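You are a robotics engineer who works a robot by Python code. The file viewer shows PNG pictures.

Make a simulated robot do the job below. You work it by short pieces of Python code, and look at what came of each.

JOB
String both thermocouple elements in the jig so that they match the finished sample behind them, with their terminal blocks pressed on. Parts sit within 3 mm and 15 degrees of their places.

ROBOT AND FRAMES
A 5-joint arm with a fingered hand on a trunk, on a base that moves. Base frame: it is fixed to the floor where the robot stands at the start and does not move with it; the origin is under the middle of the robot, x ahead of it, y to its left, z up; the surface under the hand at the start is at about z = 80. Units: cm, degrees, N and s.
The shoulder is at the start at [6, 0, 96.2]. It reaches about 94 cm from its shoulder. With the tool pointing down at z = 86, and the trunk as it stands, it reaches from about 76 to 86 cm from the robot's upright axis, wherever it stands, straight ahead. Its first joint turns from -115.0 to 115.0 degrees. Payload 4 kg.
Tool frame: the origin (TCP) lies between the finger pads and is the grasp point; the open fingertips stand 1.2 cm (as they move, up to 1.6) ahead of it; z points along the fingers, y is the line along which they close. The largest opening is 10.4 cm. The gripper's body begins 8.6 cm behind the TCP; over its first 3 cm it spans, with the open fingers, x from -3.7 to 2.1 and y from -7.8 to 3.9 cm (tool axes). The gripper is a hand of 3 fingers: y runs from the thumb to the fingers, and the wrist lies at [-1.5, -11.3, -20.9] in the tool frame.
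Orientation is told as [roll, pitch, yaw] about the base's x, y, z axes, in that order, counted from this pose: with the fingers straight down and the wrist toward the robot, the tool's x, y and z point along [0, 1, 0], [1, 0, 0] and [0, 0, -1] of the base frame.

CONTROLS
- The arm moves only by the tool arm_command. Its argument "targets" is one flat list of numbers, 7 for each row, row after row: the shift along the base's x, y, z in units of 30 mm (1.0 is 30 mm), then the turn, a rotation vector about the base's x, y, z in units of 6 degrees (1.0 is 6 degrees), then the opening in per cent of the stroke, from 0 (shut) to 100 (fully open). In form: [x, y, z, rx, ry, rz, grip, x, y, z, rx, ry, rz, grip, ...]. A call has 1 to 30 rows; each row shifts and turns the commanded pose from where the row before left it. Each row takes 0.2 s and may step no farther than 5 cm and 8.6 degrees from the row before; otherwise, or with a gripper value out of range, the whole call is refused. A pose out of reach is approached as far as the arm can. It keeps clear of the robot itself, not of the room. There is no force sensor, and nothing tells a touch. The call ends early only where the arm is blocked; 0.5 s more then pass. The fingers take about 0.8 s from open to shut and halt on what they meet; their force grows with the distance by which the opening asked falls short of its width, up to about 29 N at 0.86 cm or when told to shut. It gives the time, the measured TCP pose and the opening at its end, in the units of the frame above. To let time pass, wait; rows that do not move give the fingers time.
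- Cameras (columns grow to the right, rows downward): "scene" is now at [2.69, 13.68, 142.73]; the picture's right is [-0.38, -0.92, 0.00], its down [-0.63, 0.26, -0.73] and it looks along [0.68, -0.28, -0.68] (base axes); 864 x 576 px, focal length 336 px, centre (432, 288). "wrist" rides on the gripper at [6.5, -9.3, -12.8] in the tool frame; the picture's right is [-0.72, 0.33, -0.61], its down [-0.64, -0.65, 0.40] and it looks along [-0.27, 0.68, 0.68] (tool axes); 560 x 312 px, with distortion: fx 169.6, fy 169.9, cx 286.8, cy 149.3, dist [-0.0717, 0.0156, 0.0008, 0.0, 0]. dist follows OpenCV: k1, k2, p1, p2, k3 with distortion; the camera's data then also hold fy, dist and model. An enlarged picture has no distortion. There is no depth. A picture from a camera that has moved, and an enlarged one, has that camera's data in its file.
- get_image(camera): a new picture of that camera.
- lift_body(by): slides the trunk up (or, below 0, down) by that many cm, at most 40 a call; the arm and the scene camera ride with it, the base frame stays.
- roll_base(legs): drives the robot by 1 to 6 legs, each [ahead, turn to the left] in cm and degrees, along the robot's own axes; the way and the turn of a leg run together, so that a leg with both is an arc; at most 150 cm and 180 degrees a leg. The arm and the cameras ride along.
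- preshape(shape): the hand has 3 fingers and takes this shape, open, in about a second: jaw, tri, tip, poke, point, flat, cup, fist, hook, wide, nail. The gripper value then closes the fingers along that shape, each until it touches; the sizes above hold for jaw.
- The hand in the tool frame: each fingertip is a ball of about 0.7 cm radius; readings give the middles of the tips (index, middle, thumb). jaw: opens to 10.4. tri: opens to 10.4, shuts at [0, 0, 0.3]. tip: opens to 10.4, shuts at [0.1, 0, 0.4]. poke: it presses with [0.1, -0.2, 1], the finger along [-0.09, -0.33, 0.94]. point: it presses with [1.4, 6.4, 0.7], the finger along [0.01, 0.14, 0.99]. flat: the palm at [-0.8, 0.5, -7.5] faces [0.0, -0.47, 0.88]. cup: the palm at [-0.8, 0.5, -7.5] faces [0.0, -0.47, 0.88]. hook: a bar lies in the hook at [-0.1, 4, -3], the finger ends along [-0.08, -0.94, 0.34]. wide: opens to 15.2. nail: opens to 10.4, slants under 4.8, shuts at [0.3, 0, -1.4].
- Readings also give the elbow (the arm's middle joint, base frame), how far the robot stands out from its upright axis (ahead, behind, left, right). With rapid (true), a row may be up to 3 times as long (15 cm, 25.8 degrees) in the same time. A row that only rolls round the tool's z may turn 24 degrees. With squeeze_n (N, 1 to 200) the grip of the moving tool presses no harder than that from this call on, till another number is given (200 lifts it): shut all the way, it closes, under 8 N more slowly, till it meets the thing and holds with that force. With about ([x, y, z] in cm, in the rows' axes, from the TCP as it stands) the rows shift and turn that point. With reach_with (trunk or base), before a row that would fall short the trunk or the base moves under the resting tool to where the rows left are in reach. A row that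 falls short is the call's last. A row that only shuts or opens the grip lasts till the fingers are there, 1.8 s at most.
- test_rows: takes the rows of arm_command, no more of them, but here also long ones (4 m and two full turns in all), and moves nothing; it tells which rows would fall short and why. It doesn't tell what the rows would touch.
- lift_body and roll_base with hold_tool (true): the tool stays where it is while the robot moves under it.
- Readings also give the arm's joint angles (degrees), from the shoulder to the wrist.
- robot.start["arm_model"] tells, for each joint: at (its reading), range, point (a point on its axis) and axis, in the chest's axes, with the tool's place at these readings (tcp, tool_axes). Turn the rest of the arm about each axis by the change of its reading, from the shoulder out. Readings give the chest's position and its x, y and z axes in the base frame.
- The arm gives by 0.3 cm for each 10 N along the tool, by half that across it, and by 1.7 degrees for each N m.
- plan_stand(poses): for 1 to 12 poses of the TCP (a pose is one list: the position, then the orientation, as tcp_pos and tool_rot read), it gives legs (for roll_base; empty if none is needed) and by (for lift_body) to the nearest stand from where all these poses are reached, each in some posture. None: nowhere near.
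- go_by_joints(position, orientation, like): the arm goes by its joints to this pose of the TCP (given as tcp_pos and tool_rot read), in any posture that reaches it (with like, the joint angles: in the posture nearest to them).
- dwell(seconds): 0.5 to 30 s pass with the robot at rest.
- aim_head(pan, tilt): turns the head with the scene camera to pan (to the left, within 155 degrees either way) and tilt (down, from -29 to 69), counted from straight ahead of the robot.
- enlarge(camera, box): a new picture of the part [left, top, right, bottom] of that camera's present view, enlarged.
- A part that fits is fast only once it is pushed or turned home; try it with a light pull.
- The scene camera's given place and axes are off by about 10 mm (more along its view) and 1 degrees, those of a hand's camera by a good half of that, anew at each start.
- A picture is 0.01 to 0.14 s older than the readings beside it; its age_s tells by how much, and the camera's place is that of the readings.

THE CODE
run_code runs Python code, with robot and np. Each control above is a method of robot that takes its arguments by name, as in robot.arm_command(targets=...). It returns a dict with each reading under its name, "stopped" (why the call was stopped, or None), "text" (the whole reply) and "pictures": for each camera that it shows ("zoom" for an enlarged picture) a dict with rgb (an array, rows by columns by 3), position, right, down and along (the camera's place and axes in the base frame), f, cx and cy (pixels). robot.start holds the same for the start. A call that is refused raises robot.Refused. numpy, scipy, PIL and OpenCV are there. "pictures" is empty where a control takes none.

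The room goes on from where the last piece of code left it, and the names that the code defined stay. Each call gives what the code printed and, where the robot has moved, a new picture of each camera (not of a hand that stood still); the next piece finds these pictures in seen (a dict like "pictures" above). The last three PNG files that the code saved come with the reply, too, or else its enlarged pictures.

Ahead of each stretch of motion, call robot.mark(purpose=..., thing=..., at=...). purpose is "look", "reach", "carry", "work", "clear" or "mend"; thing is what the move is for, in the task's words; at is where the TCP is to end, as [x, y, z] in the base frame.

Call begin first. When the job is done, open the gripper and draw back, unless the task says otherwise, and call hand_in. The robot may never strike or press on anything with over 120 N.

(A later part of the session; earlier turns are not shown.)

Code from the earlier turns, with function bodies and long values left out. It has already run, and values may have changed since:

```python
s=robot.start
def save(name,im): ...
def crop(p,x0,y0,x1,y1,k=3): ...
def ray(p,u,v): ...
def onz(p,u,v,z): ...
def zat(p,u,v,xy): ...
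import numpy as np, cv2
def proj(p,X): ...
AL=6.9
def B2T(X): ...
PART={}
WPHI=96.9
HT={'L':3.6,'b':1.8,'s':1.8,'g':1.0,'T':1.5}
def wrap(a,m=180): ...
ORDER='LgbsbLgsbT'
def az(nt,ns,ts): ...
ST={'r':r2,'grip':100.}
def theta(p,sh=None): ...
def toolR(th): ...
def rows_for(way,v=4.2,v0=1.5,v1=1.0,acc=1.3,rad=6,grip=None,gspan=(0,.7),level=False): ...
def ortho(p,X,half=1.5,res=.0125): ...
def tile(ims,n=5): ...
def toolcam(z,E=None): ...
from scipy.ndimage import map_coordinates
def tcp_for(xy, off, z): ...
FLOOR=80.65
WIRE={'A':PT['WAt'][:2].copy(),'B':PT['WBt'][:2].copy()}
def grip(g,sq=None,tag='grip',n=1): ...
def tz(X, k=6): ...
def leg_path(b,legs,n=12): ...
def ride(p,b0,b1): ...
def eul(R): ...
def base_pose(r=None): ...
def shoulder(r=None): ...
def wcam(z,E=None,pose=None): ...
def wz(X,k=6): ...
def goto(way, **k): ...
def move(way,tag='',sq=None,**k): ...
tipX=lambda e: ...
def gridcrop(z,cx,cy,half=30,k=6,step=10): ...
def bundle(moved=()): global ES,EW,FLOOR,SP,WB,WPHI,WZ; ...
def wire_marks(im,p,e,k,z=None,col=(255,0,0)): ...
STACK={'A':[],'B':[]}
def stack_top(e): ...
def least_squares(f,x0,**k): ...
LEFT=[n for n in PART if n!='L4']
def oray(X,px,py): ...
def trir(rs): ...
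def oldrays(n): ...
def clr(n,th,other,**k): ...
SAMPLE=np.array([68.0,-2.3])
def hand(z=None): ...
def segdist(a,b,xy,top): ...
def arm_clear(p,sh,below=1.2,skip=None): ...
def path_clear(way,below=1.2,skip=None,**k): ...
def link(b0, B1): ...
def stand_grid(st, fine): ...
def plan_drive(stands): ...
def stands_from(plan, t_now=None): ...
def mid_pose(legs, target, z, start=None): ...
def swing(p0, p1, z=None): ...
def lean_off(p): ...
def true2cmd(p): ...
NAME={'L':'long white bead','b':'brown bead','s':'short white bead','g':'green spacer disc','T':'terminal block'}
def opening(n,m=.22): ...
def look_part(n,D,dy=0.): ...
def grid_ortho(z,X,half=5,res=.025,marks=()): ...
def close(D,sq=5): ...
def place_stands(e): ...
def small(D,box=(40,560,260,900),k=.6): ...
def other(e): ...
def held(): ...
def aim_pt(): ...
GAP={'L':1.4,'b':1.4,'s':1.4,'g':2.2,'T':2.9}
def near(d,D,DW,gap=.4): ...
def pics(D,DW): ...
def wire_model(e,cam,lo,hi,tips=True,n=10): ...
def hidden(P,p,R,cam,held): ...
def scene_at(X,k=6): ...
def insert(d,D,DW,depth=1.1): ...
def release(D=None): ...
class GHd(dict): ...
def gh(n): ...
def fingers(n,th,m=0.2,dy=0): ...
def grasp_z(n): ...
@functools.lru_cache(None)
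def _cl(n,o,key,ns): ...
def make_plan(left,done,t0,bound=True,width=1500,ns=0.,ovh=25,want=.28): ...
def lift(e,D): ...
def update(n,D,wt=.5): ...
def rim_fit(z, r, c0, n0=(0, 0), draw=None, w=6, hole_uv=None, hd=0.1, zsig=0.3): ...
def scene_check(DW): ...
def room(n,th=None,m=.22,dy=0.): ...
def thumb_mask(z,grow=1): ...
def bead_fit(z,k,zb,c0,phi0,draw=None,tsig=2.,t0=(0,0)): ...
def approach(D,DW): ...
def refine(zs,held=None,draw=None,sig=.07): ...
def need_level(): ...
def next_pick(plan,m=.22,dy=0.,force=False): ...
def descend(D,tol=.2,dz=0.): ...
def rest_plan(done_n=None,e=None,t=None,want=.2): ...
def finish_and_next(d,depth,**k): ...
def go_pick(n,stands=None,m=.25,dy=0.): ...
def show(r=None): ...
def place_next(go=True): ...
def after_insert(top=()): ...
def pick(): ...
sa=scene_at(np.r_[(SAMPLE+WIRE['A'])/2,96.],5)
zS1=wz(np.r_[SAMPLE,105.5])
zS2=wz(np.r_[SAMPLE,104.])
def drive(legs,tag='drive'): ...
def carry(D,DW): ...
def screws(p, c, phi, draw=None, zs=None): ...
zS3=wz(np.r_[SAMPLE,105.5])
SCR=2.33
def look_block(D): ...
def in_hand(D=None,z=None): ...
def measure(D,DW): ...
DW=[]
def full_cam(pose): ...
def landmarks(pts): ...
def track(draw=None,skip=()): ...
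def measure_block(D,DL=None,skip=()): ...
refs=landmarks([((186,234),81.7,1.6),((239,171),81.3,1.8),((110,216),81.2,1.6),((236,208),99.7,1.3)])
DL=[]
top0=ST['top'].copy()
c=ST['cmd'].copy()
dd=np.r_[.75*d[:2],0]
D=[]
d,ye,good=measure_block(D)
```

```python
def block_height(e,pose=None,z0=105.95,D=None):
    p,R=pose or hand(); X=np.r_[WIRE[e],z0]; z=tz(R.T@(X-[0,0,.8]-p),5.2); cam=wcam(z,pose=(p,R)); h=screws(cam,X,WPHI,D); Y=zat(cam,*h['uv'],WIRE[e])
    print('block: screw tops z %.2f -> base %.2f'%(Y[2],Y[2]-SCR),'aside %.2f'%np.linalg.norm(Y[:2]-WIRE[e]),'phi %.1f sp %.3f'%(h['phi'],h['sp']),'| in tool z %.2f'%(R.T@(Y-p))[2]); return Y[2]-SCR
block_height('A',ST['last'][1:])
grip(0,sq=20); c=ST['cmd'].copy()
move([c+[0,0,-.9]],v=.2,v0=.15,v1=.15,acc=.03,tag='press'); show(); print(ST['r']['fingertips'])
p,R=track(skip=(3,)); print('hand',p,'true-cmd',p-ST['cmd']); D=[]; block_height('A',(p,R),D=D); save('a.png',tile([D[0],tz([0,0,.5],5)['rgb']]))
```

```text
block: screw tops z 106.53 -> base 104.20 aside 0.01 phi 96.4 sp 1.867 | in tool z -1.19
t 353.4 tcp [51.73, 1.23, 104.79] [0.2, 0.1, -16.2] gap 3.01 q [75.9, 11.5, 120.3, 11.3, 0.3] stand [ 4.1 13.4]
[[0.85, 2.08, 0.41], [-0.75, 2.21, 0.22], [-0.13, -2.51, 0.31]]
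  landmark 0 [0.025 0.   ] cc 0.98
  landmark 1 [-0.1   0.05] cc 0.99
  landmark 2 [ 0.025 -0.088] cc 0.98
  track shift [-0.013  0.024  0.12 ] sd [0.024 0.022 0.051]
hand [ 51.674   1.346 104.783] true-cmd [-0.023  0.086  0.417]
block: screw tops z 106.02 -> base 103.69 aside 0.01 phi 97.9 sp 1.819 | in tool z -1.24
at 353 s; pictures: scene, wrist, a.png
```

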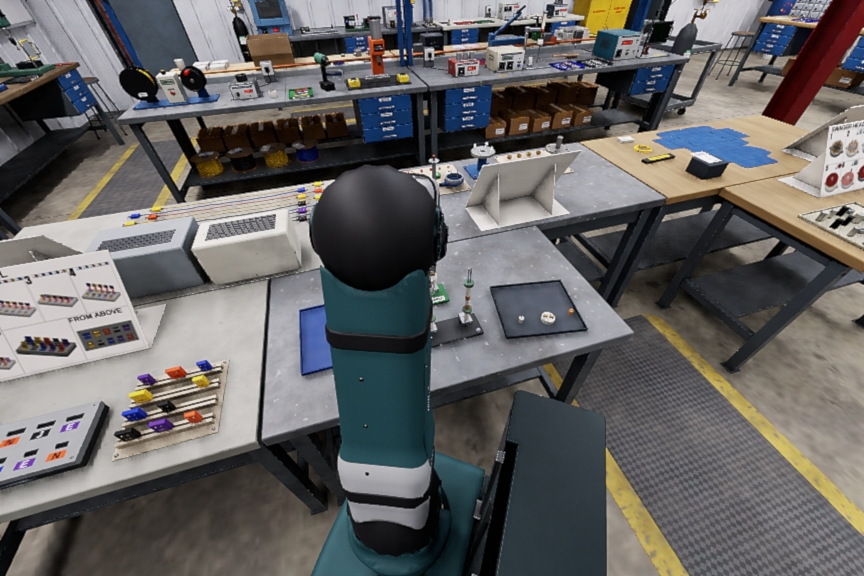

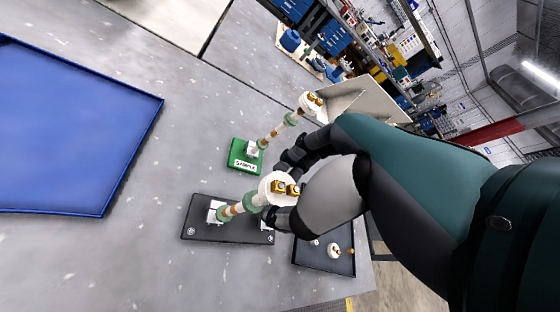

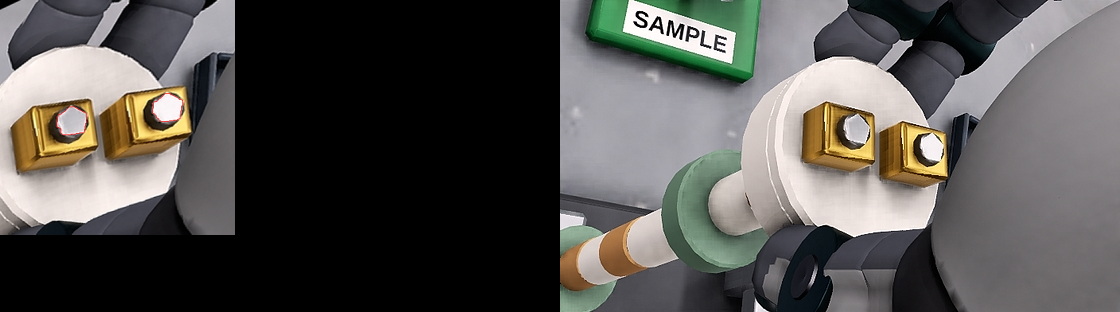

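```python
move([ST['cmd']+[0,0,-.3]],v=.15,v0=.15,v1=.15,tag='press2'); show()
p,R=track(skip=(3,)); print('true-cmd',(p-ST['cmd']).round(2)); h1=block_height('A',(p,R))
robot.mark(purpose='work',thing='light pull on the left terminal block',at=[*map(float,WIRE['A']),105.3])
move([np.r_[ST['cmd'][:2],p[2]-.08]],v=.35,v0=.35,v1=.35,tag='ease',sq=3); show()
p,R=track(skip=(3,)); print('true-cmd',(p-ST['cmd']).round(2)); h2=block_height('A',(p,R))
move([ST['cmd']+[0,0,.45]],v=.15,v0=.15,v1=.15,tag='pull'); show()
p,R=track(skip=(3,)); print('true-cmd',(p-ST['cmd']).round(2)); D=[]; h3=block_height('A',(p,R),D=D); save('a.png',tile([D[0],tz([0,0,.5],5)['rgb']]))
```

```text
t 354.1 tcp [51.68, 1.19, 104.85] [0.3, -0.1, -16.2] gap 3.04 q [75.9, 11.6, 120.4, 11.0, 0.3] stand [ 4.2 13.4]
  landmark 0 [ 0.    -0.025] cc 0.98
  landmark 1 [-0.088  0.025] cc 0.99
  landmark 2 [-0.012 -0.112] cc 0.98
  track shift [0.007 0.045 0.1  ] sd [0.024 0.022 0.05 ]
true-cmd [-0.02  0.09  0.67]
block: screw tops z 106.04 -> base 103.71 aside 0.01 phi 97.7 sp 1.824 | in tool z -1.30
t 354.9 tcp [51.71, 1.31, 104.92] [0.1, 0.2, -16.1] gap 3.24 q [75.9, 11.4, 120.2, 11.5, 0.3] stand [ 4.2 13.4]
  landmark 0 [ 0.038 -0.038] cc 0.98
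  landmark 1 [ 0.112 -0.062] cc 0.99
  landmark 2 [0.025 0.   ] cc 0.97
  track shift [-0.036  0.023 -0.072] sd [0.024 0.022 0.051]
true-cmd [-0.04  0.12  0.37]
block: screw tops z 106.19 -> base 103.86 aside 0.02 phi 97.9 sp 1.850 | in tool z -1.16
t 355.8 tcp [51.62, 1.28, 105.05] [0.2, 0.4, -16.2] gap 3.28 q [75.9, 11.2, 120.2, 12.0, 0.3] stand [ 4.1 13.4]
  landmark 0 [-0.038 -0.062] cc 0.98
  landmark 1 [ 0.05 -0.1 ] cc 0.99
  landmark 2 [-0.038  0.   ] cc 0.98
  track shift [ 0.027  0.04  -0.085] sd [0.024 0.022 0.051]
true-cmd [-0.03  0.12  0.08]
block: screw tops z 106.25 -> base 103.92 aside 0.01 phi 97.8 sp 1.854 | in tool z -1.06
at 356 s; pictures: scene, wrist, a.png
```

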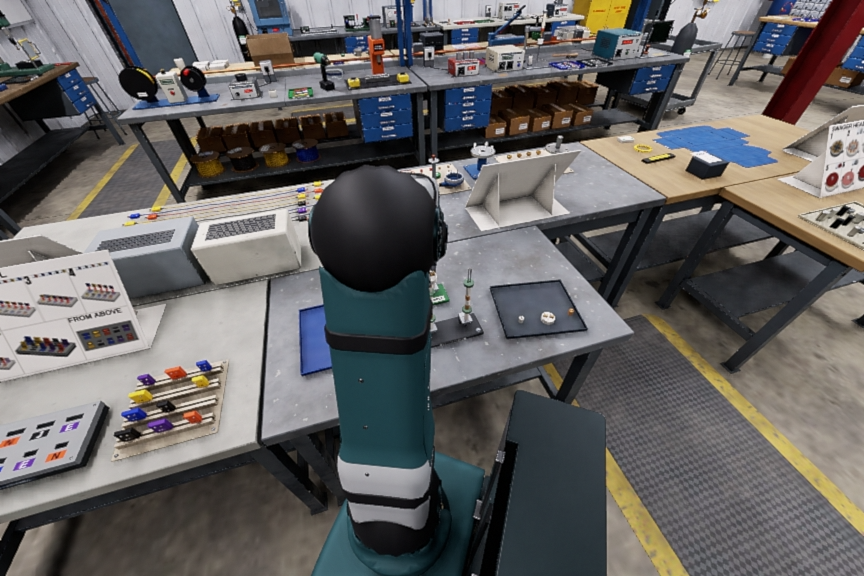

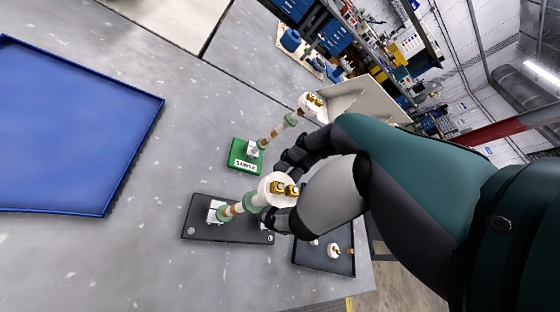

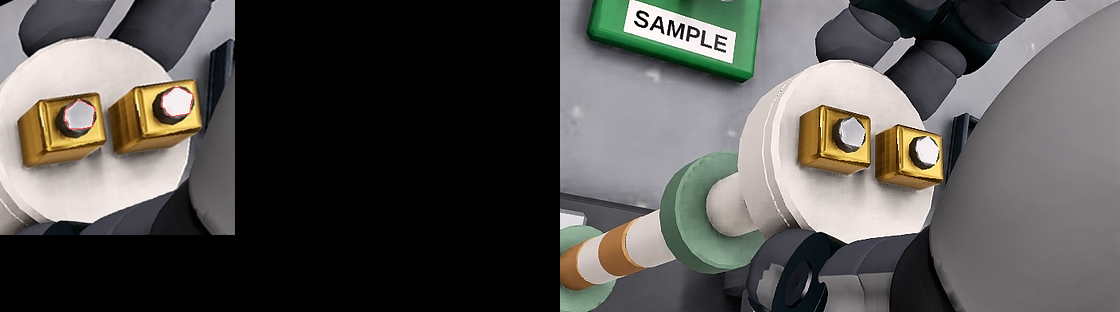

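```python
def rel_height(e,D=None):
    # block against the upper disc of the same stack, in one picture
    p,R=hand(); z=tz(R.T@(np.r_[WIRE[e],103.]-p),4.6); cam=wcam(z,pose=(p,R)); h=screws(cam,np.r_[WIRE[e],105.95],WPHI); zs_=zat(cam,*h['uv'],WIRE[e])[2]
    v=cam['position'][:2]-WIRE[e]; a0=np.arctan2(v[1],v[0]); g=cv2.GaussianBlur(z['rgb'].astype(np.float32),(0,0),.8); zd=WB+sum(HT[k] for k in ORDER[:7])-.08; out=[]
    for a in a0+np.radians(np.linspace(-35,35,9)):
        zz=np.arange(zd-.45,zd+.45,.005); uv=proj(cam,np.c_[WIRE[e][0]+1.375*np.cos(a)+0*zz,WIRE[e][1]+1.375*np.sin(a)+0*zz,zz]); out.append(zz[np.argmax(np.gradient(map_coordinates(g[...,1],uv.T[::-1]-.5,order=3)))]-zd)
    base=zs_-SCR-np.median(out); print('screws %.2f disc shift %.2f (sd %.2f) -> block base %.2f'%(zs_,np.median(out),np.std(out),base))
    if D is not None: D.append(z['rgb'])
    return base
D=[]; rel_height('A',D)
move([ST['cmd']+[0,0,.45]],v=.15,v0=.15,v1=.15,tag='pull'); show(); print(ST['r']['fingertips'],(hand()[0]-ST['cmd']).round(2))
rel_height('A',D); save('a.png',tile(D,2))
```

```text
screws 106.18 disc shift 0.01 (sd 0.10) -> block base 103.84
t 356.8 tcp [51.71, 1.29, 105.61] [0.1, 0.3, -16.3] gap 3.27 q [75.9, 10.7, 119.8, 12.7, 0.3] stand [ 4.1 13.3]
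[[0.88, 2.26, 0.49], [-0.91, 2.34, 0.38], [0.13, -2.7, 0.32]] [0.01 0.02 0.07]
screws 106.22 disc shift 0.10 (sd 0.05) -> block base 103.79
at 357 s; pictures: scene, wrist, a.png
```

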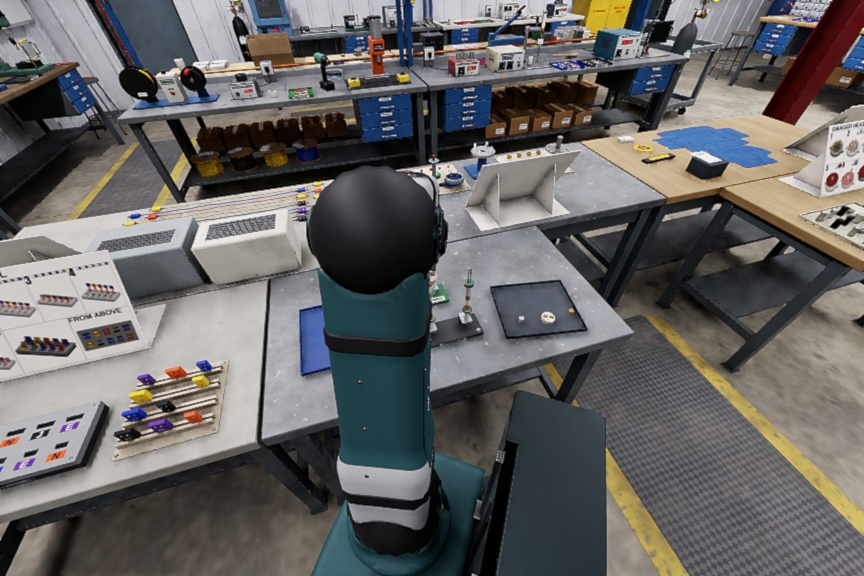

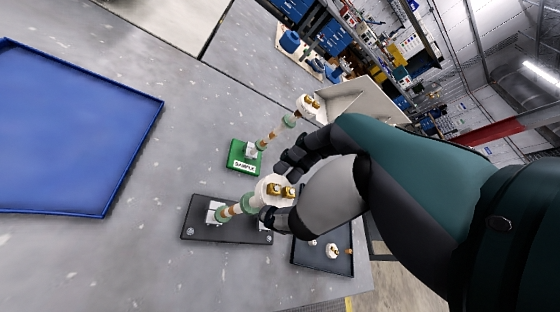

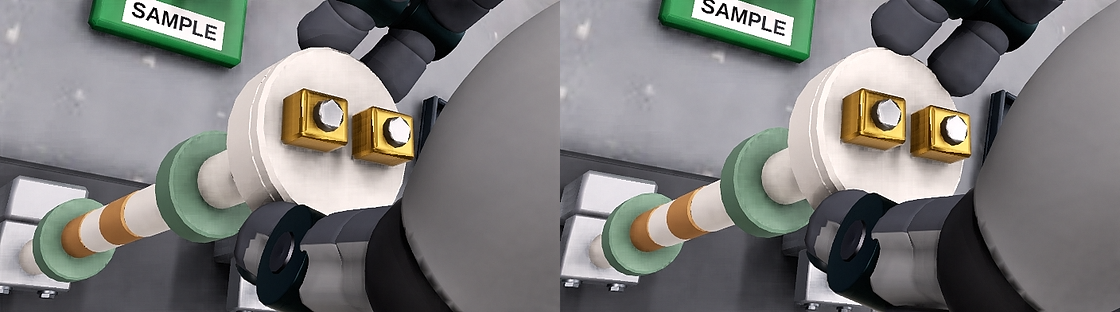

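```python
robot.mark(purpose='clear',thing='let go of the left terminal block',at=[float(a) for a in ST['cmd']])
grip(opening('T',.4),sq=5); STACK['A'].append('T'); LEFT.remove('T')
cam=wcam(zS2); o,d_=ray(wcam(zS1),305.2,144.5)
def mz(a,b,xy): return zat(cam,130+(a[0]+b[0])/4,(a[1]+b[1])/4,xy)
for nm,a,b in (('brown bottom',(86,372),(135,446)),('brown top',(243,295),(298,372)),('block base',(204,218),(366,440)),('groove',(300,164),(470,396)),('block top',(333,149),(507,372))):
    print(nm,mz(a,b,(68.1,-2.45)).round(2))
print('screw tops',zat(cam,130+536/2,215/2,(68.1,-2.45)).round(2))
X,e_=trir([ray(wcam(zS1),305.2,144.5),ray(wcam(zS3),*proj(wcam(zS3),np.array([68.0+2.2-(333-235)*4.4/235,-2.3+2.2-(822-705)*4.4/235,105.95])))]); print(X,e_)
D=[]; rel_height('A',D); block_height('A')
zS4=wz(np.r_[SAMPLE,104.5]); save('a.png',tile([gridcrop(zS4,280,140,100,3,20),crop(dict(rgb=D[0]),140,0,440,300,2)]))
```

```text
brown bottom [ 68.08  -2.46 101.78]
brown top [ 68.08  -2.46 103.59]
block base [ 68.05  -2.47 103.73]
groove [ 68.07  -2.46 104.78]
block top [ 68.11  -2.45 105.14]
screw tops [ 68.    -2.49 106.21]
[ 68.041  -2.349 106.123] [0.09, 0.09]
screws 106.19 disc shift 0.05 (sd 0.06) -> block base 103.81
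block: screw tops z 106.19 -> base 103.86 aside 0.05 phi 97.9 sp 1.833 | in tool z -0.55
at 358 s; pictures: scene, wrist, a.png
```

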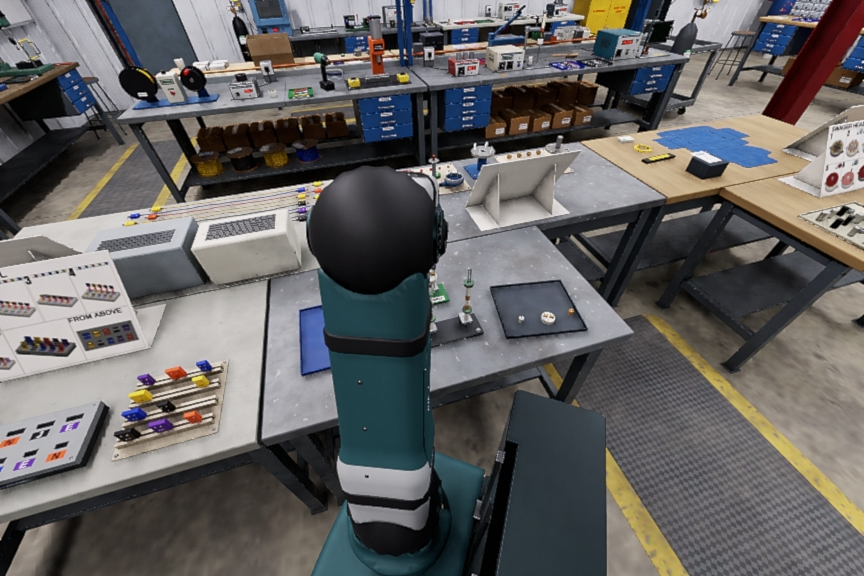

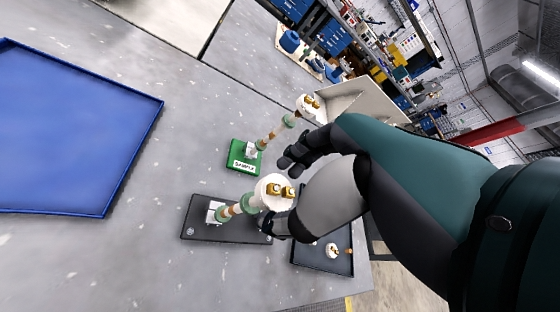

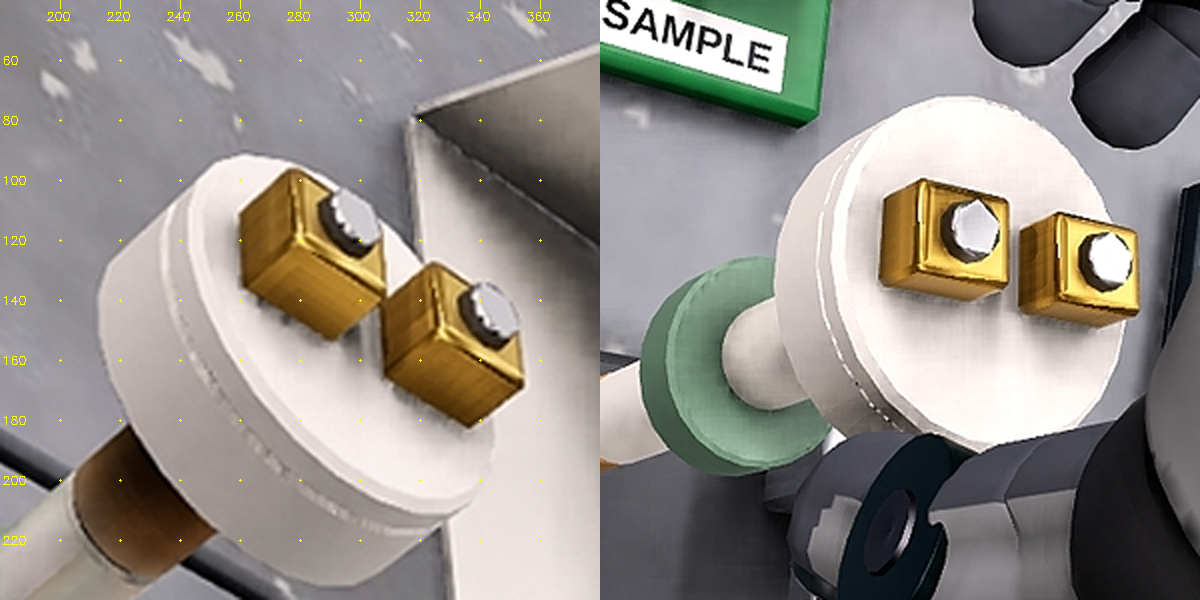

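```python
pl=rest_plan(t=B2T(shoulder())[1]); ST['plan']=pl; print([(p[0],int(p[2]),round(p[3]),int(p[4]),round(p[5]),float(p[6])) for p in pl])
next_pick(pl,m=.33); D=[]; look_part('s4',D)
zA=wz(np.r_[WIRE['A'],103.],4); sa=scene_at(np.r_[(SAMPLE+WIRE['A'])/2,100.],6); save('a.png',tile([D[0],sa['rgb'][60:460,280:600]],2))
```

```text
[('s4', 14, -46, -71, 47, 3.17), ('b5', -35, -19, -44, 28, 0.32), ('T2', -45, 3, -51, 34, 1.3)]
s4 -> B same stand dth -1.6 D 63.9 q1 101
via z 112.0 clear 0.4
Traceback (most recent call last):
  File "code98", line 2, in <module>
    next_pick(pl,m=.33); D=[]; look_part('s4',D)
    ~~~~~~~~~^^^^^^^^^^
  File "code61", line 22, in next_pick
    go_pick(n,None if here else stands_from(plan,None),m,dy); ST['to']=e
    ~~~~~~~^^^^^^^^^^^^^^^^^^^^^^^^^^^^^^^^^^^^^^^^^^^^^^^^^
  File "code66", line 17, in go_pick
    print('via z',round(zv,1),'clear',round(cl,1)); assert cl>.8
                                                           ^^^^^
AssertionError
at 358 s; pictures: none, as the robot has not moved
```

```python
n='s4'; zs=FLOOR+HT['s']+4.5; tg=true2cmd(tcp_for(PART[n]['p'],(-.04,.17),zs)); c=ST['cmd'].copy(); sh=shoulder()
def detail(p):
    R=toolR(theta(p,sh)); W=p+R@[-1.5,-11.3,-20.9]; cam=p+R@[6.5,-9.3,-12.8]
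    return [round(float(arm_clear(p,sh,skip=k)),1) for k in('B','A')],[round(float(np.linalg.norm(X[:2]-WIRE[e])),1) for X in(cam,W) for e in 'AB']
way=[np.r_[c[:2],111.],np.r_[tg[:2],111.],tg,np.r_[tg[:2],82.2]]
rows,Q=rows_for(way,rad=9,acc=1.)
for q in Q: print(q.round(1),*detail(q))
```

```text
[ 51.7   1.3 107. ] [-0.6, 7.9] [11.2, 21.4, 11.2, 17.6]
[ 51.7   0.8 109.3] [1.7, 8.3] [10.9, 21.0, 11.2, 17.4]
[ 51.7  -2.2 110.6] [3.2, 6.6] [8.6, 18.4, 11.0, 15.7]
[ 51.7  -6.2 111. ] [5.4, 5.1] [6.1, 14.9, 11.6, 13.7]
[ 51.7 -10.3 111. ] [8.4, 5.0] [5.3, 11.4, 13.0, 12.3]
[ 51.6 -14.3 111. ] [11.8, 5.7] [6.9, 8.1, 15.1, 11.5]
[ 51.6 -18.4 111. ] [15.4, 7.7] [9.8, 5.4, 17.6, 11.8]
[ 51.6 -22.3 110.2] [16.9, 10.1] [13.2, 4.9, 20.4, 13.0]
[ 51.6 -25.4 107.7] [16.8, 11.8] [16.0, 6.3, 22.7, 14.4]
[ 51.6 -26.8 104. ] [15.3, 10.2] [17.2, 7.2, 23.7, 15.2]
[ 51.6 -26.9  99.9] [13.4, 6.8] [17.4, 7.3, 23.8, 15.3]
[ 51.6 -26.9  95.9] [12.3, 3.9] [17.4, 7.3, 23.8, 15.3]
[ 51.6 -26.9  91.8] [12.2, 2.7] [17.4, 7.3, 23.8, 15.3]
[ 51.6 -26.9  88. ] [12.2, 2.7] [17.4, 7.3, 23.8, 15.3]
[ 51.6 -26.9  85.1] [12.2, 2.7] [17.4, 7.3, 23.8, 15.3]
[ 51.6 -26.9  83.2] [12.2, 2.7] [17.4, 7.3, 23.8, 15.3]
[ 51.6 -26.9  82.2] [12.2, 2.7] [17.4, 7.3, 23.8, 15.3]
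at 358 s; pictures: none, as the robot has not moved
```

```python
ST.update(n='s4',dy=0.,to='B'); robot.mark(purpose='reach',thing=NAME['s'],at=[*map(float,PART['s4']['p']),float(grasp_z('s4'))])
way=[np.r_[c[:2],112.5],np.r_[tg[:2],111.],tg]; rows,Q=rows_for(way,rad=9,v0=1.2,acc=1.); print(Q[:4].round(1).tolist())
move(way,grip=opening('s4',.33),gspan=(.35,.8),rad=9,v0=1.2,v1=.8,acc=1.,tag='over s4',level=need_level()); show()
D=[]; look_part('s4',D); sa=scene_at(np.r_[(SAMPLE+WIRE['A'])/2,100.],6); save('a.png',tile([D[0],sa['rgb'][60:460,280:600]],2))
```

```text
[[51.7, 1.3, 106.7], [51.7, 1.3, 108.9], [51.7, -0.5, 111.3], [51.7, -4.6, 112.0]]
t 362.0 tcp [51.64, -26.86, 86.76] [0.1, 0.3, -41.1] gap 1.83 q [101.0, 48.7, 94.0, 0.7, 0.1] stand [ 4.1 13.4]
s4 [ 51.713 -26.97 ] d [0.   0.05] phi 4.0 (3.7) sp 0.641 sc 0.98 
part in tool [-0.03  0.19  4.6 ] hand [ 51.61 -26.84  86.8 ] [  0.    0.4 -41.1]
at 362 s; pictures: scene, wrist, a.png
```

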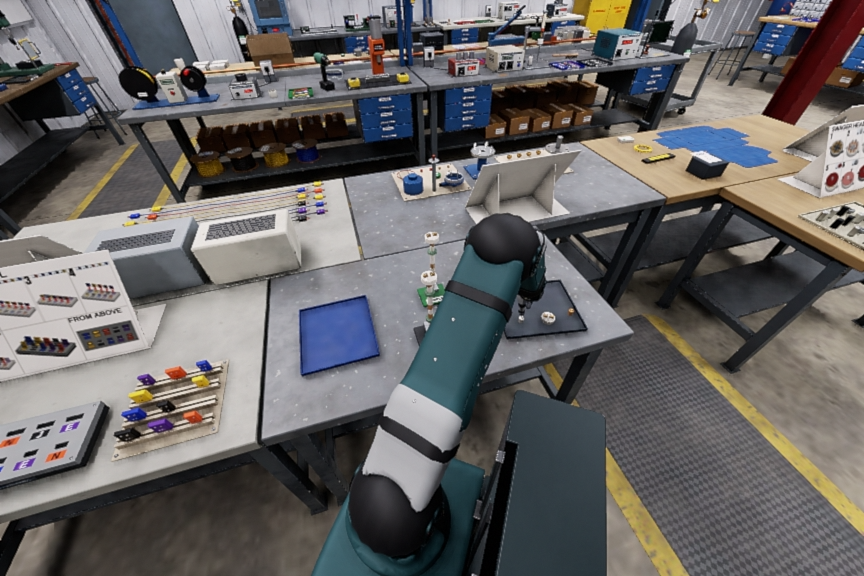

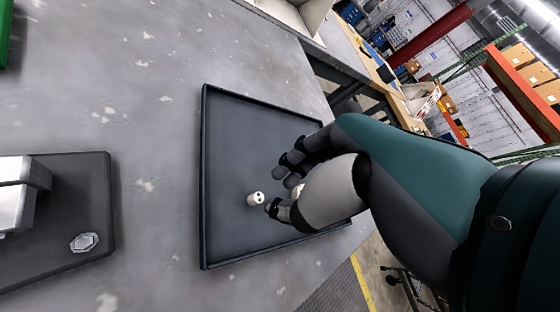

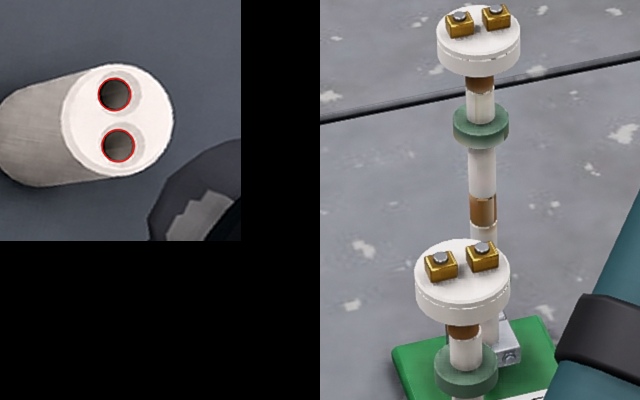

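```python
pick()
```

```text
in hand: top [-0.06  0.19  0.01] phi 45.4  bottom [-0.05  0.2   1.79] tilt [-0.1 -0.2] [24, 24, 20, 16, 7, 3]
off centre [-0.02  0.02] zb 1.79 phi before 45.1
closed: gap 0.91 [[0.87, 0.92, 0.34], [-0.81, 0.8, 0.37], [-0.03, -1.29, 0.28]]
in hand: top [-0.05 -0.05  0.01] phi 45.0  bottom [-0.01  0.03  1.79] tilt [-1.  -2.4] [24, 9, 14, 13, 5, 0]
via z 110.2 clear 2.2
t 368.0 tcp [70.68, -4.63, 110.3] [0.1, 0.2, -16.3] gap 0.63 q [76.3, 38.9, 68.5, 35.8, 0.1] stand [ 4.1 13.3]
in hand: top [-0.03  0.04  0.01] phi 44.8  bottom [-0.06  0.05  1.79] tilt [ 1.1 -0.4] [24, 12, 9, 12, 3, 0]
at 368 s; pictures: scene, wrist, a.png
```

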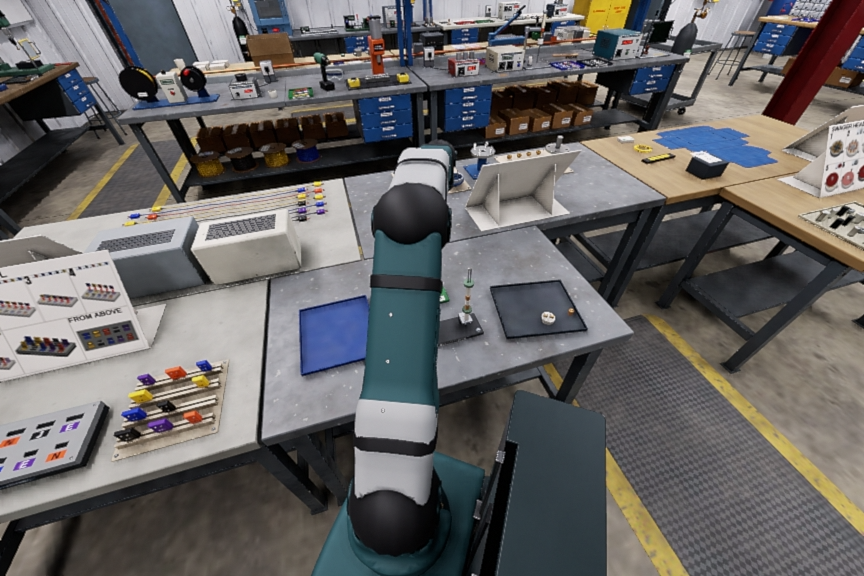

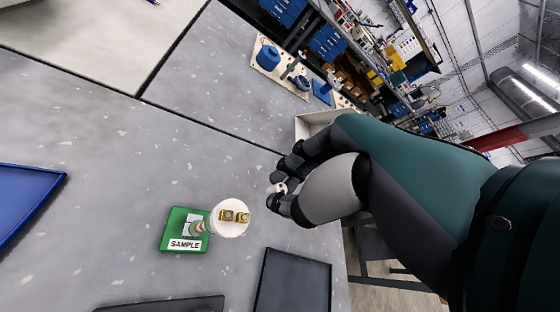

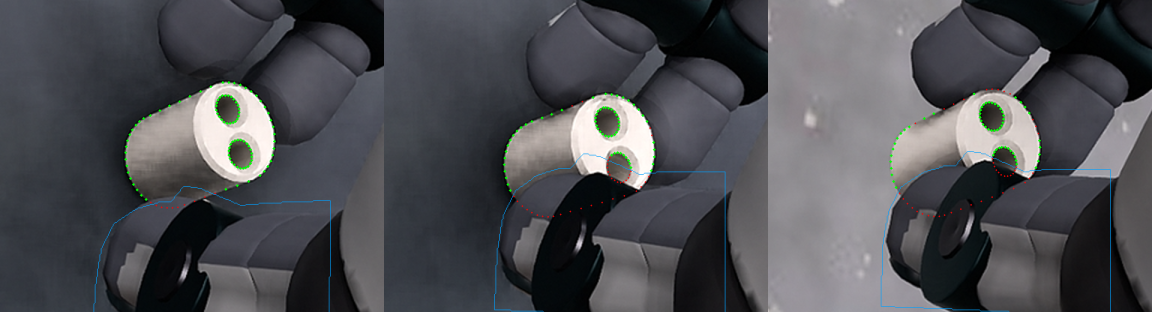

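```python
th,sts,pl=place_stands('B'); legs=plan_drive(sts); b0=base_pose(); print(np.round(legs,1).tolist()); risky=False
for b in leg_path(b0,legs,10):
    p=ride(ST['cmd'],b0,b); dm=min(np.linalg.norm(p[:2]-xy) for xy in(SAMPLE,WIRE['A'])); risky|=(B2T(b)[1]<-42 and dm<7)
    print(B2T(b).round(0),B2T(p).round(0),round(dm),end=' | ')
print(risky)
if not risky: place_next()
```

```text
[[0.0, 22.0], [-85.9, 29.9]]
[1. 9.] [ 69. -13.] 4 | [1. 9.] [ 70. -11.] 3 | [1. 9.] [71. -8.] 5 | [1. 9.] [71. -5.] 7 | [1. 9.] [72. -2.] 9 | [1. 9.] [72.  0.] 12 | [1. 9.] [73.  3.] 15 | [1. 9.] [73.  6.] 17 | [1. 9.] [73.  9.] 20 | [1. 9.] [73. 11.] 23 | [1. 9.] [73. 14.] 25 | [-1.  0.] [70. 10.] 20 | [-3. -8.] [68.  5.] 15 | [ -4. -17.] [66.  0.] 11 | [ -5. -25.] [65. -5.] 6 | [ -5. -34.] [ 63. -10.] 4 | [ -5. -42.] [ 62. -15.] 7 | [ -4. -51.] [ 61. -20.] 11 | [ -3. -60.] [ 61. -25.] 16 | [ -1. -68.] [ 60. -30.] 21 | [  1. -76.] [ 60. -36.] 26 | True
at 368 s; pictures: none, as the robot has not moved
```

```python
place_next(go=False)
```

```text
drive [[0.0, 22.0], [-85.9, 29.9]] miss [-0.2  0.4 -0.6] off [-0.04 -0.11  0.07] lean 1.36
clear 7.6
t 376.0 tcp [52.71, -9.81, 107.86] [-0.9, 0.5, 49.8] gap 0.75 q [61.3, 47.2, 57.0, 38.7, 0.4] stand [ -1.1 -70.1]
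in hand: top [-0.07  0.11  0.01] phi 44.6  bottom [0.   0.04 1.79] tilt [-2.3  2.2] [24, 15, 5, 13, 2, 0]
refine shift [-0.01  0.03 -0.  ] sd [0.03 0.01 0.05] n [(56, 19)] rms px 0.49
wire in tool [0.   0.03 3.18] gap 1.38 error (tool x,y) [-0.01 -0.03] yaw err -2.5 hand tilt [-0.9  0.5] true-cmd [-1.43  1.19 -0.02]
in hand: top [-0.07  0.11  0.01] phi 44.7  bottom [0.   0.04 1.79] tilt [-2.3  2.2] [24, 15, 5, 13, 3, 0]
refine shift [-0.   -0.01 -0.  ] sd [0.05 0.01 0.04] n [(31, 0)] rms px 0.46
wire in tool [ 0.01 -0.03  2.24] gap 0.45 error (tool x,y) [ 0.01 -0.09] yaw err -2.3 hand tilt [-0.9  0.4] true-cmd [-1.37  1.25  0.03]
in hand: top [-0.08  0.1   0.01] phi 45.8  bottom [-0.05  0.1   1.79] tilt [-1.2  0.2] [23, 12, 4, 12, 3, 0]
refine shift [-0.01 -0.   -0.  ] sd [0.05 0.01 0.04] n [(22, 0)] rms px 0.54
wire in tool [-0.01  0.03  0.79] gap -1.00 error (tool x,y) [ 0.06 -0.06] yaw err -1.3 hand tilt [-0.9  0.4] true-cmd [-1.36  1.23  0.03]
depth 1.00 slip 0.02
stacks {'A': ['L1', 'g2', 'b1', 's2', 'b2', 'L2', 'g1', 's1', 'b3', 'T'], 'B': ['L4', 'g4', 'b4', 's3', 'b6', 'L3', 'g3', 's4']}
[('b5', -35, -19, -44, 28, 0.32), ('T2', -45, 3, -51, 34, 1.3)]
at 379 s; pictures: scene, wrist, a.png
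```

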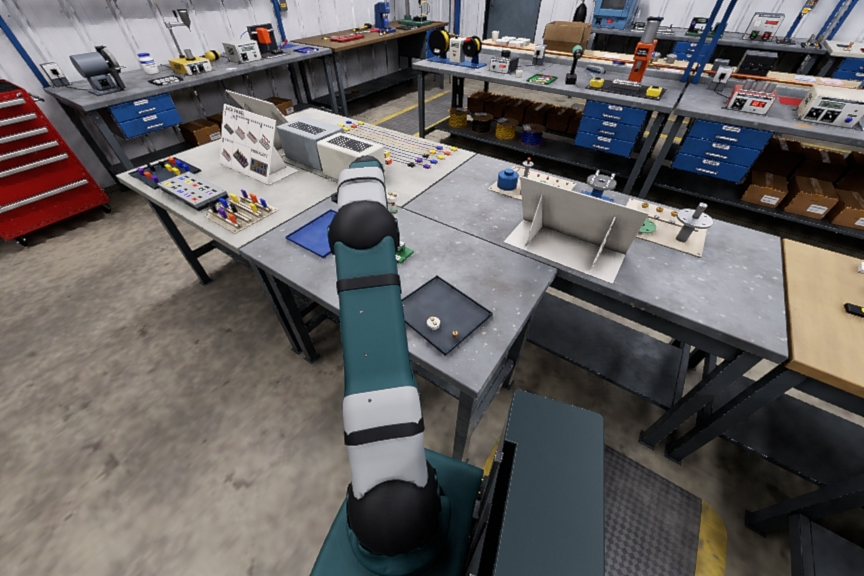

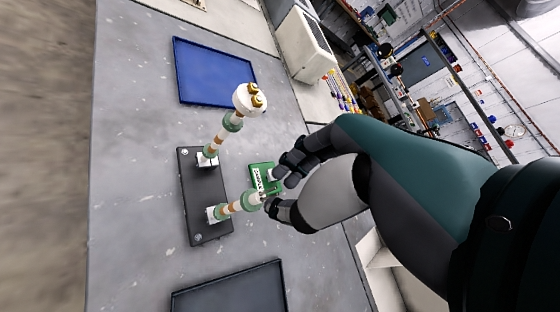

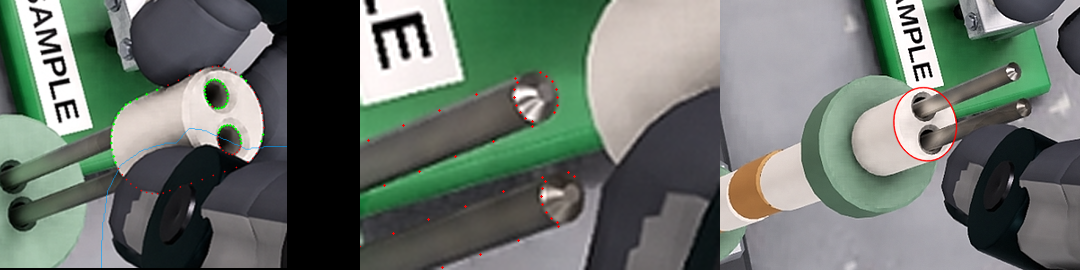

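```python
block_height('A',z0=106.15)
print([(t,room('b5',t+AL,m=.2)) for t in(-20,-24,-27,-30)])
for thp in(-24,-26,-28):
    tp=thp+wrap(WPHI-PART['b5']['phi']); w=B2T(WIRE['B']); tpl=w[1]-(w[0]-0)*np.tan(np.radians(tp))-1.5/np.cos(np.radians(tp)); a2=az(B2T(PART['T2']['p']),0.,np.array([tpl]))[0][0]
    print(thp,'place',round(tp,1),round(tpl,1),'T2 pick',round(a2,1),'needs',round(a2+wrap(WPHI-PART['T2']['phi']),1))
```

```text
block: screw tops z 106.06 -> base 103.73 aside 0.04 phi 97.6 sp 1.803 | in tool z -0.81
[(-20, {'rim': 0.31}), (-24, {'rim': 0.23}), (-27, {'rim': 0.18}), (-30, {'rim': 0.13})]
-24 place 23.9 -40.3 T2 pick -3.2 needs 28.0
-26 place 21.9 -38.1 T2 pick -5.8 needs 25.4
-28 place 19.9 -36.1 T2 pick -8.3 needs 22.8
at 379 s; pictures: 638_zoom.png
```

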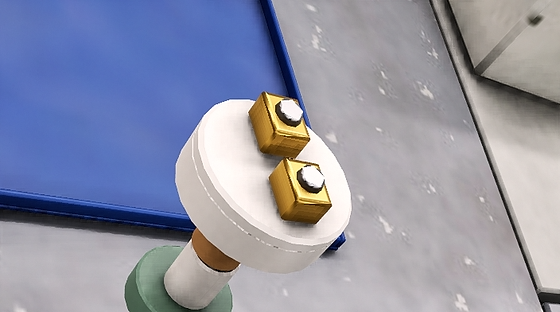

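```python
pl=[('b5','B',-28.,-26.,-38.,22.,.2),('T2','B',-38.,-6.,-41.,25.,1.3)]
next_pick(pl,m=.21); D=[]; look_part('b5',D)
zk=wz(np.r_[PART['b5']['p']+[0,-1],81.4]); D.append(grid_ortho(zk,np.r_[PART['b5']['p'],81.4],3,.025,[(PART['b5']['p'],.7)])); save('a.png',tile(D,4))
```

```text
b5 -> B drive dth 48.2 D 51.5 q1 82
drive [[41.0, -29.6]] miss [-0.1  0.2  0. ] off [-0.07 -0.04 -0.07] lean 0.01
via z 92.8 clear 2.0
t 387.4 tcp [51.34, -43.32, 86.81] [0.4, 0.2, -19.4] gap 1.66 q [100.8, 33.7, 128.1, -18.5, 0.5] stand [  2.1 -29.4]
room {'rim': 0.19}
b5 [ 51.575 -43.305] d [0.01 0.04] phi 48.9 (49.0) sp 0.642 sc 1.38 
part in tool [0.05 0.2  4.61] hand [ 51.38 -43.31  86.81] [  0.3   0.3 -19.4]
at 387 s; pictures: scene, wrist, a.png
```

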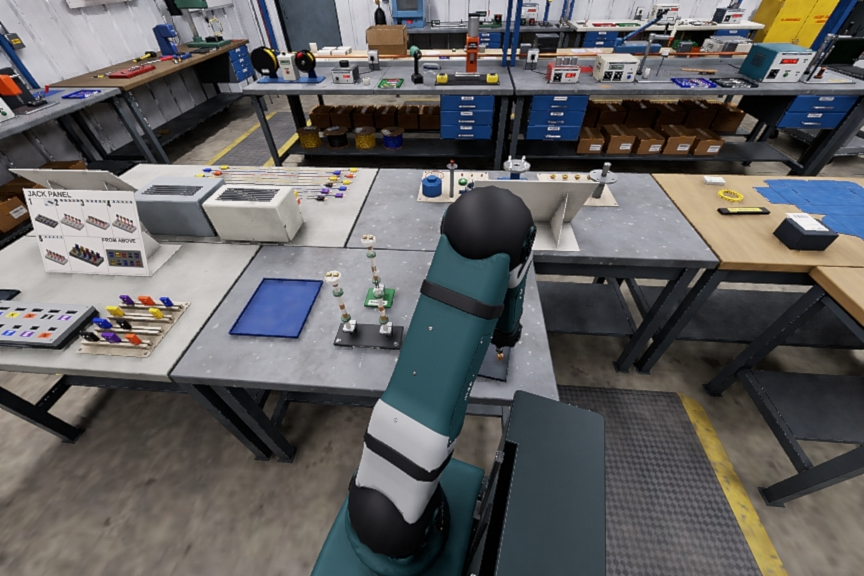

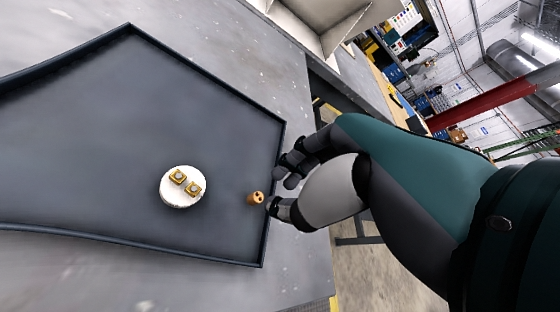

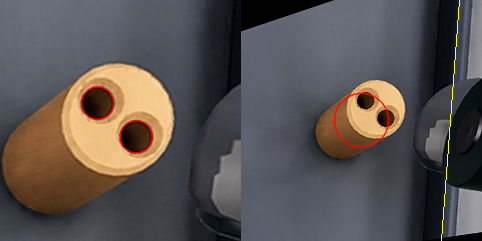

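```python
print(pick())
```

```text
in hand: top [-0.06  0.13 -0.09] phi 68.5  bottom [-0.06  0.13  1.69] tilt [ 0.  -0.2] [24, 24, 20, 13, 7, 1]
off centre [-0.02 -0.04] zb 1.69 phi before 68.4
closed: gap 0.79 [[0.83, 1.0, 0.47], [-0.88, 0.98, 0.39], [0.09, -1.17, 0.25]]
in hand: top [-0.1   0.11 -0.09] phi 68.1  bottom [-0.07  0.11  1.69] tilt [-0.8 -0. ] [24, 16, 11, 12, 3, 0]
via z 110.1 clear 2.9
t 394.2 tcp [54.92, -2.3, 109.96] [0.2, 0.2, 26.9] gap 0.49 q [54.6, 15.1, 105.6, 22.5, 0.3] stand [  2.1 -29.4]
in hand: top [-0.03  0.06 -0.09] phi 66.4  bottom [-0.07  0.01  1.69] tilt [1.3 1.7] [24, 15, 12, 11, 3, 0]
True
at 394 s; pictures: scene, wrist, a.png
```

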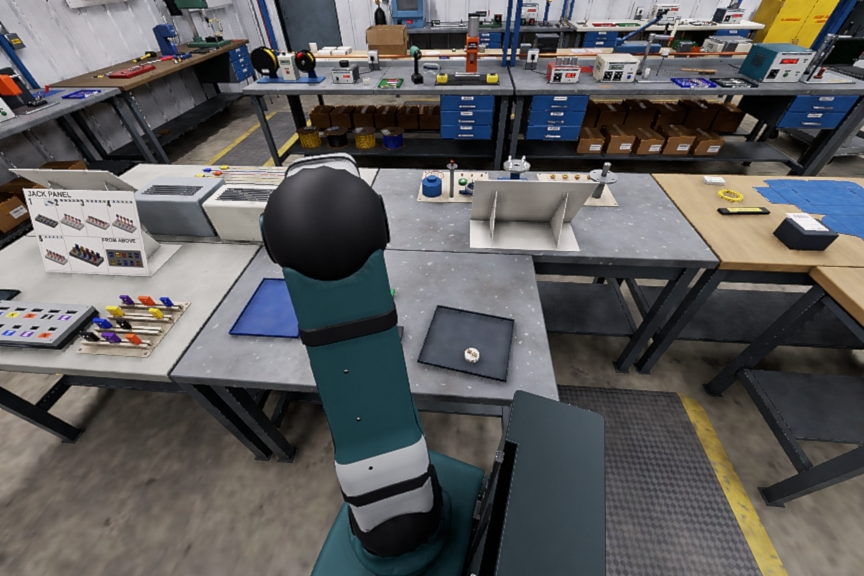

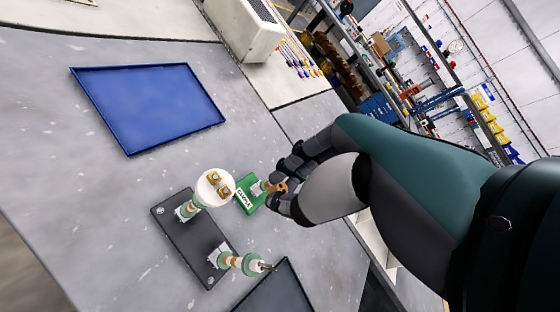

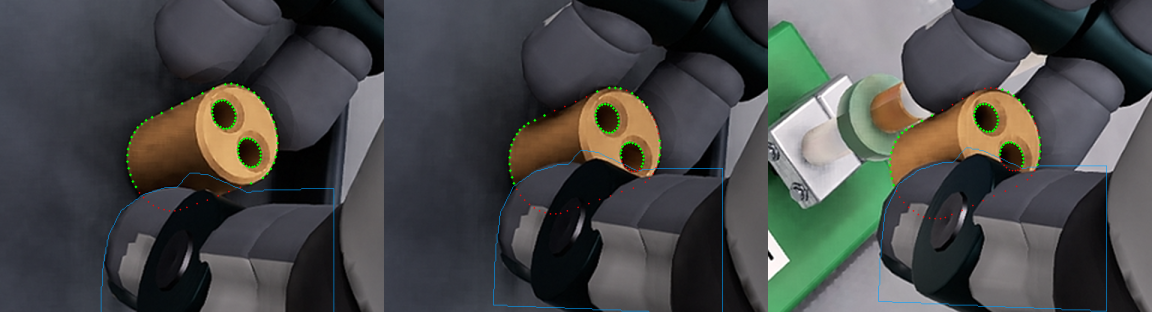

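```python
print(place_next())
```

```text
drive [[-11.4, -0.7]] miss [ 0.1 -0.3  0.1] off [-0.54  0.08  0.21] lean 0.24
clear 7.2
t 397.9 tcp [52.9, -9.75, 107.68] [0.0, 0.1, 30.1] gap 0.5 q [50.7, 18.8, 104.5, 19.7, 0.3] stand [ -0.7 -40.6]
in hand: top [-0.06  0.06 -0.09] phi 68.5  bottom [-0.09 -0.    1.69] tilt [1. 2.] [24, 19, 15, 11, 4, 0]
refine shift [-0.05  0.05 -0.03] sd [0.03 0.01 0.05] n [(57, 19)] rms px 0.39
wire in tool [ 0.02 -0.09  2.95] gap 1.26 error (tool x,y) [ 0.11 -0.1 ] yaw err 1.8 hand tilt [0.  0.2] true-cmd [-0.    0.24 -0.14]
in hand: top [-0.06  0.07 -0.09] phi 67.8  bottom [-0.09 -0.01  1.69] tilt [1.  2.6] [24, 19, 13, 11, 3, 0]
refine shift [ 0.   -0.02 -0.  ] sd [0.05 0.01 0.04] n [(27, 0)] rms px 0.41
wire in tool [-0.04  0.01  2.08] gap 0.39 error (tool x,y) [0.05 0.  ] yaw err 1.1 hand tilt [0.1 0.2] true-cmd [ 0.03  0.19 -0.16]
in hand: top [-0.05  0.07 -0.09] phi 67.0  bottom [-0.11 -0.05  1.69] tilt [1.7 3.7] [23, 20, 13, 10, 3, 0]
refine shift [ 0.01  0.04 -0.  ] sd [0.05 0.01 0.04] n [(10, 0)] rms px 0.26
wire in tool [-0.08 -0.07  0.72] gap -0.98 error (tool x,y) [ 0.02 -0.04] yaw err 0.3 hand tilt [0.1 0.2] true-cmd [ 0.08  0.24 -0.13]
depth 0.98 slip 0.00
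stacks {'A': ['L1', 'g2', 'b1', 's2', 'b2', 'L2', 'g1', 's1', 'b3', 'T'], 'B': ['L4', 'g4', 'b4', 's3', 'b6', 'L3', 'g3', 's4', 'b5']}
[('T2', -40, -4, -43, 28, 1.24)]
True
at 401 s; pictures: scene, wrist, a.png
```

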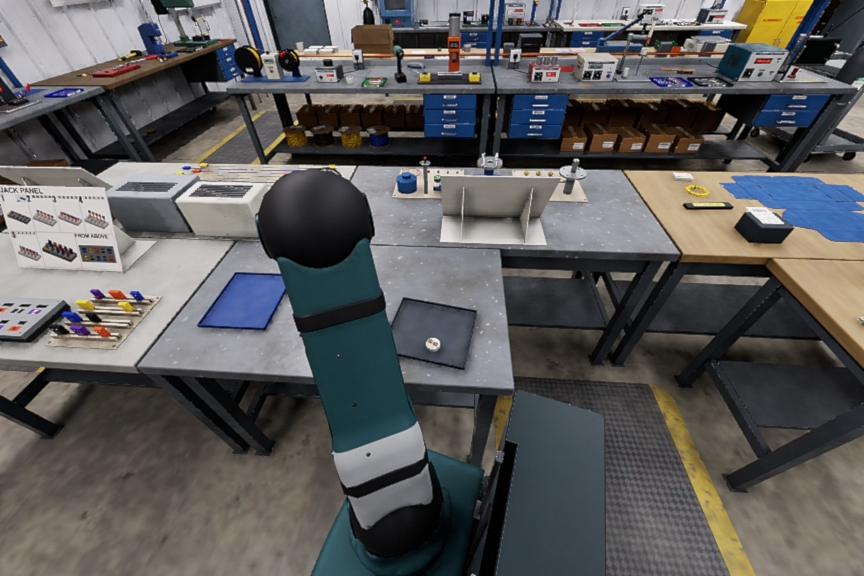

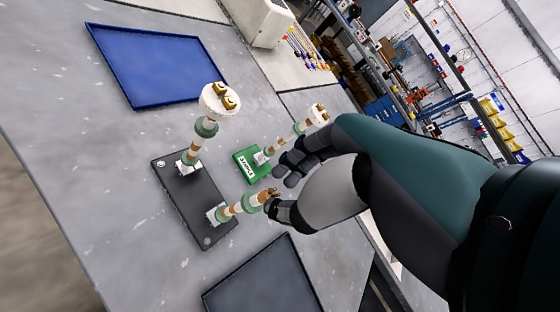

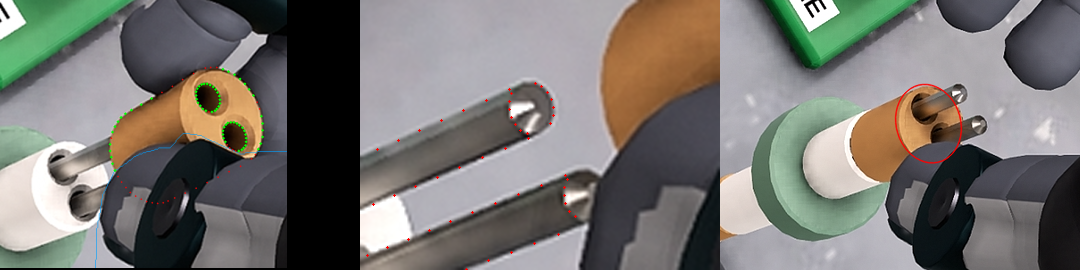

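```python
print(ST['plan'],B2T(shoulder()),theta(PART['T2']['p']),AL,theta(WIRE['B']))
next_pick(ST['plan'],m=.35)
D=[]; look_block(D); save('a.png',small(D))
```

```text
(('T2', 'B', np.float64(-40.0), np.float64(-3.6), np.float64(-43.9), np.float64(27.6), np.float64(1.24)),) [ -0.699 -40.636] 4.233273425882098 6.9 30.831851611145435
T2 -> B same stand dth 0.9 D 46.9 q1 77
via z 101.2 clear 1.9
t 404.1 tcp [50.93, -35.47, 87.11] [-0.3, 0.2, 3.9] gap 4.54 q [77.2, 32.8, 129.4, -19.0, -0.1] stand [ -0.7 -40.6]
room {}
[ 50.78 -35.44  82.75] phi 66.0 sp 1.805 [np.float64(0.54), np.float64(0.54)] in tool [ 0.07 -0.17  4.39]
Traceback (most recent call last):
  File "code109", line 3, in <module>
    D=[]; look_block(D); save('a.png',small(D))
                                      ~~~~~^^^
  File "code42", line 37, in small
    def small(D,box=(40,560,260,900),k=.6): return tile([cv2.resize(d[box[0]:box[1],box[2]:box[3]],None,fx=k,fy=k,interpolation=cv2.INTER_AREA) for d in D],4)
                                                         ~~~~~~~~~~^^^^^^^^^^^^^^^^^^^^^^^^^^^^^^^^^^^^^^^^^^^^^^^^^^^^^^^^^^^^^^^^^^^^^^^^^^^^
cv2.error: OpenCV(4.12.0) /io/opencv/modules/imgproc/src/resize.cpp:4208: error: (-215:Assertion failed) !ssize.empty() in function 'resize'
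at 404 s; pictures: scene, wrist, 663_zoom.png
```

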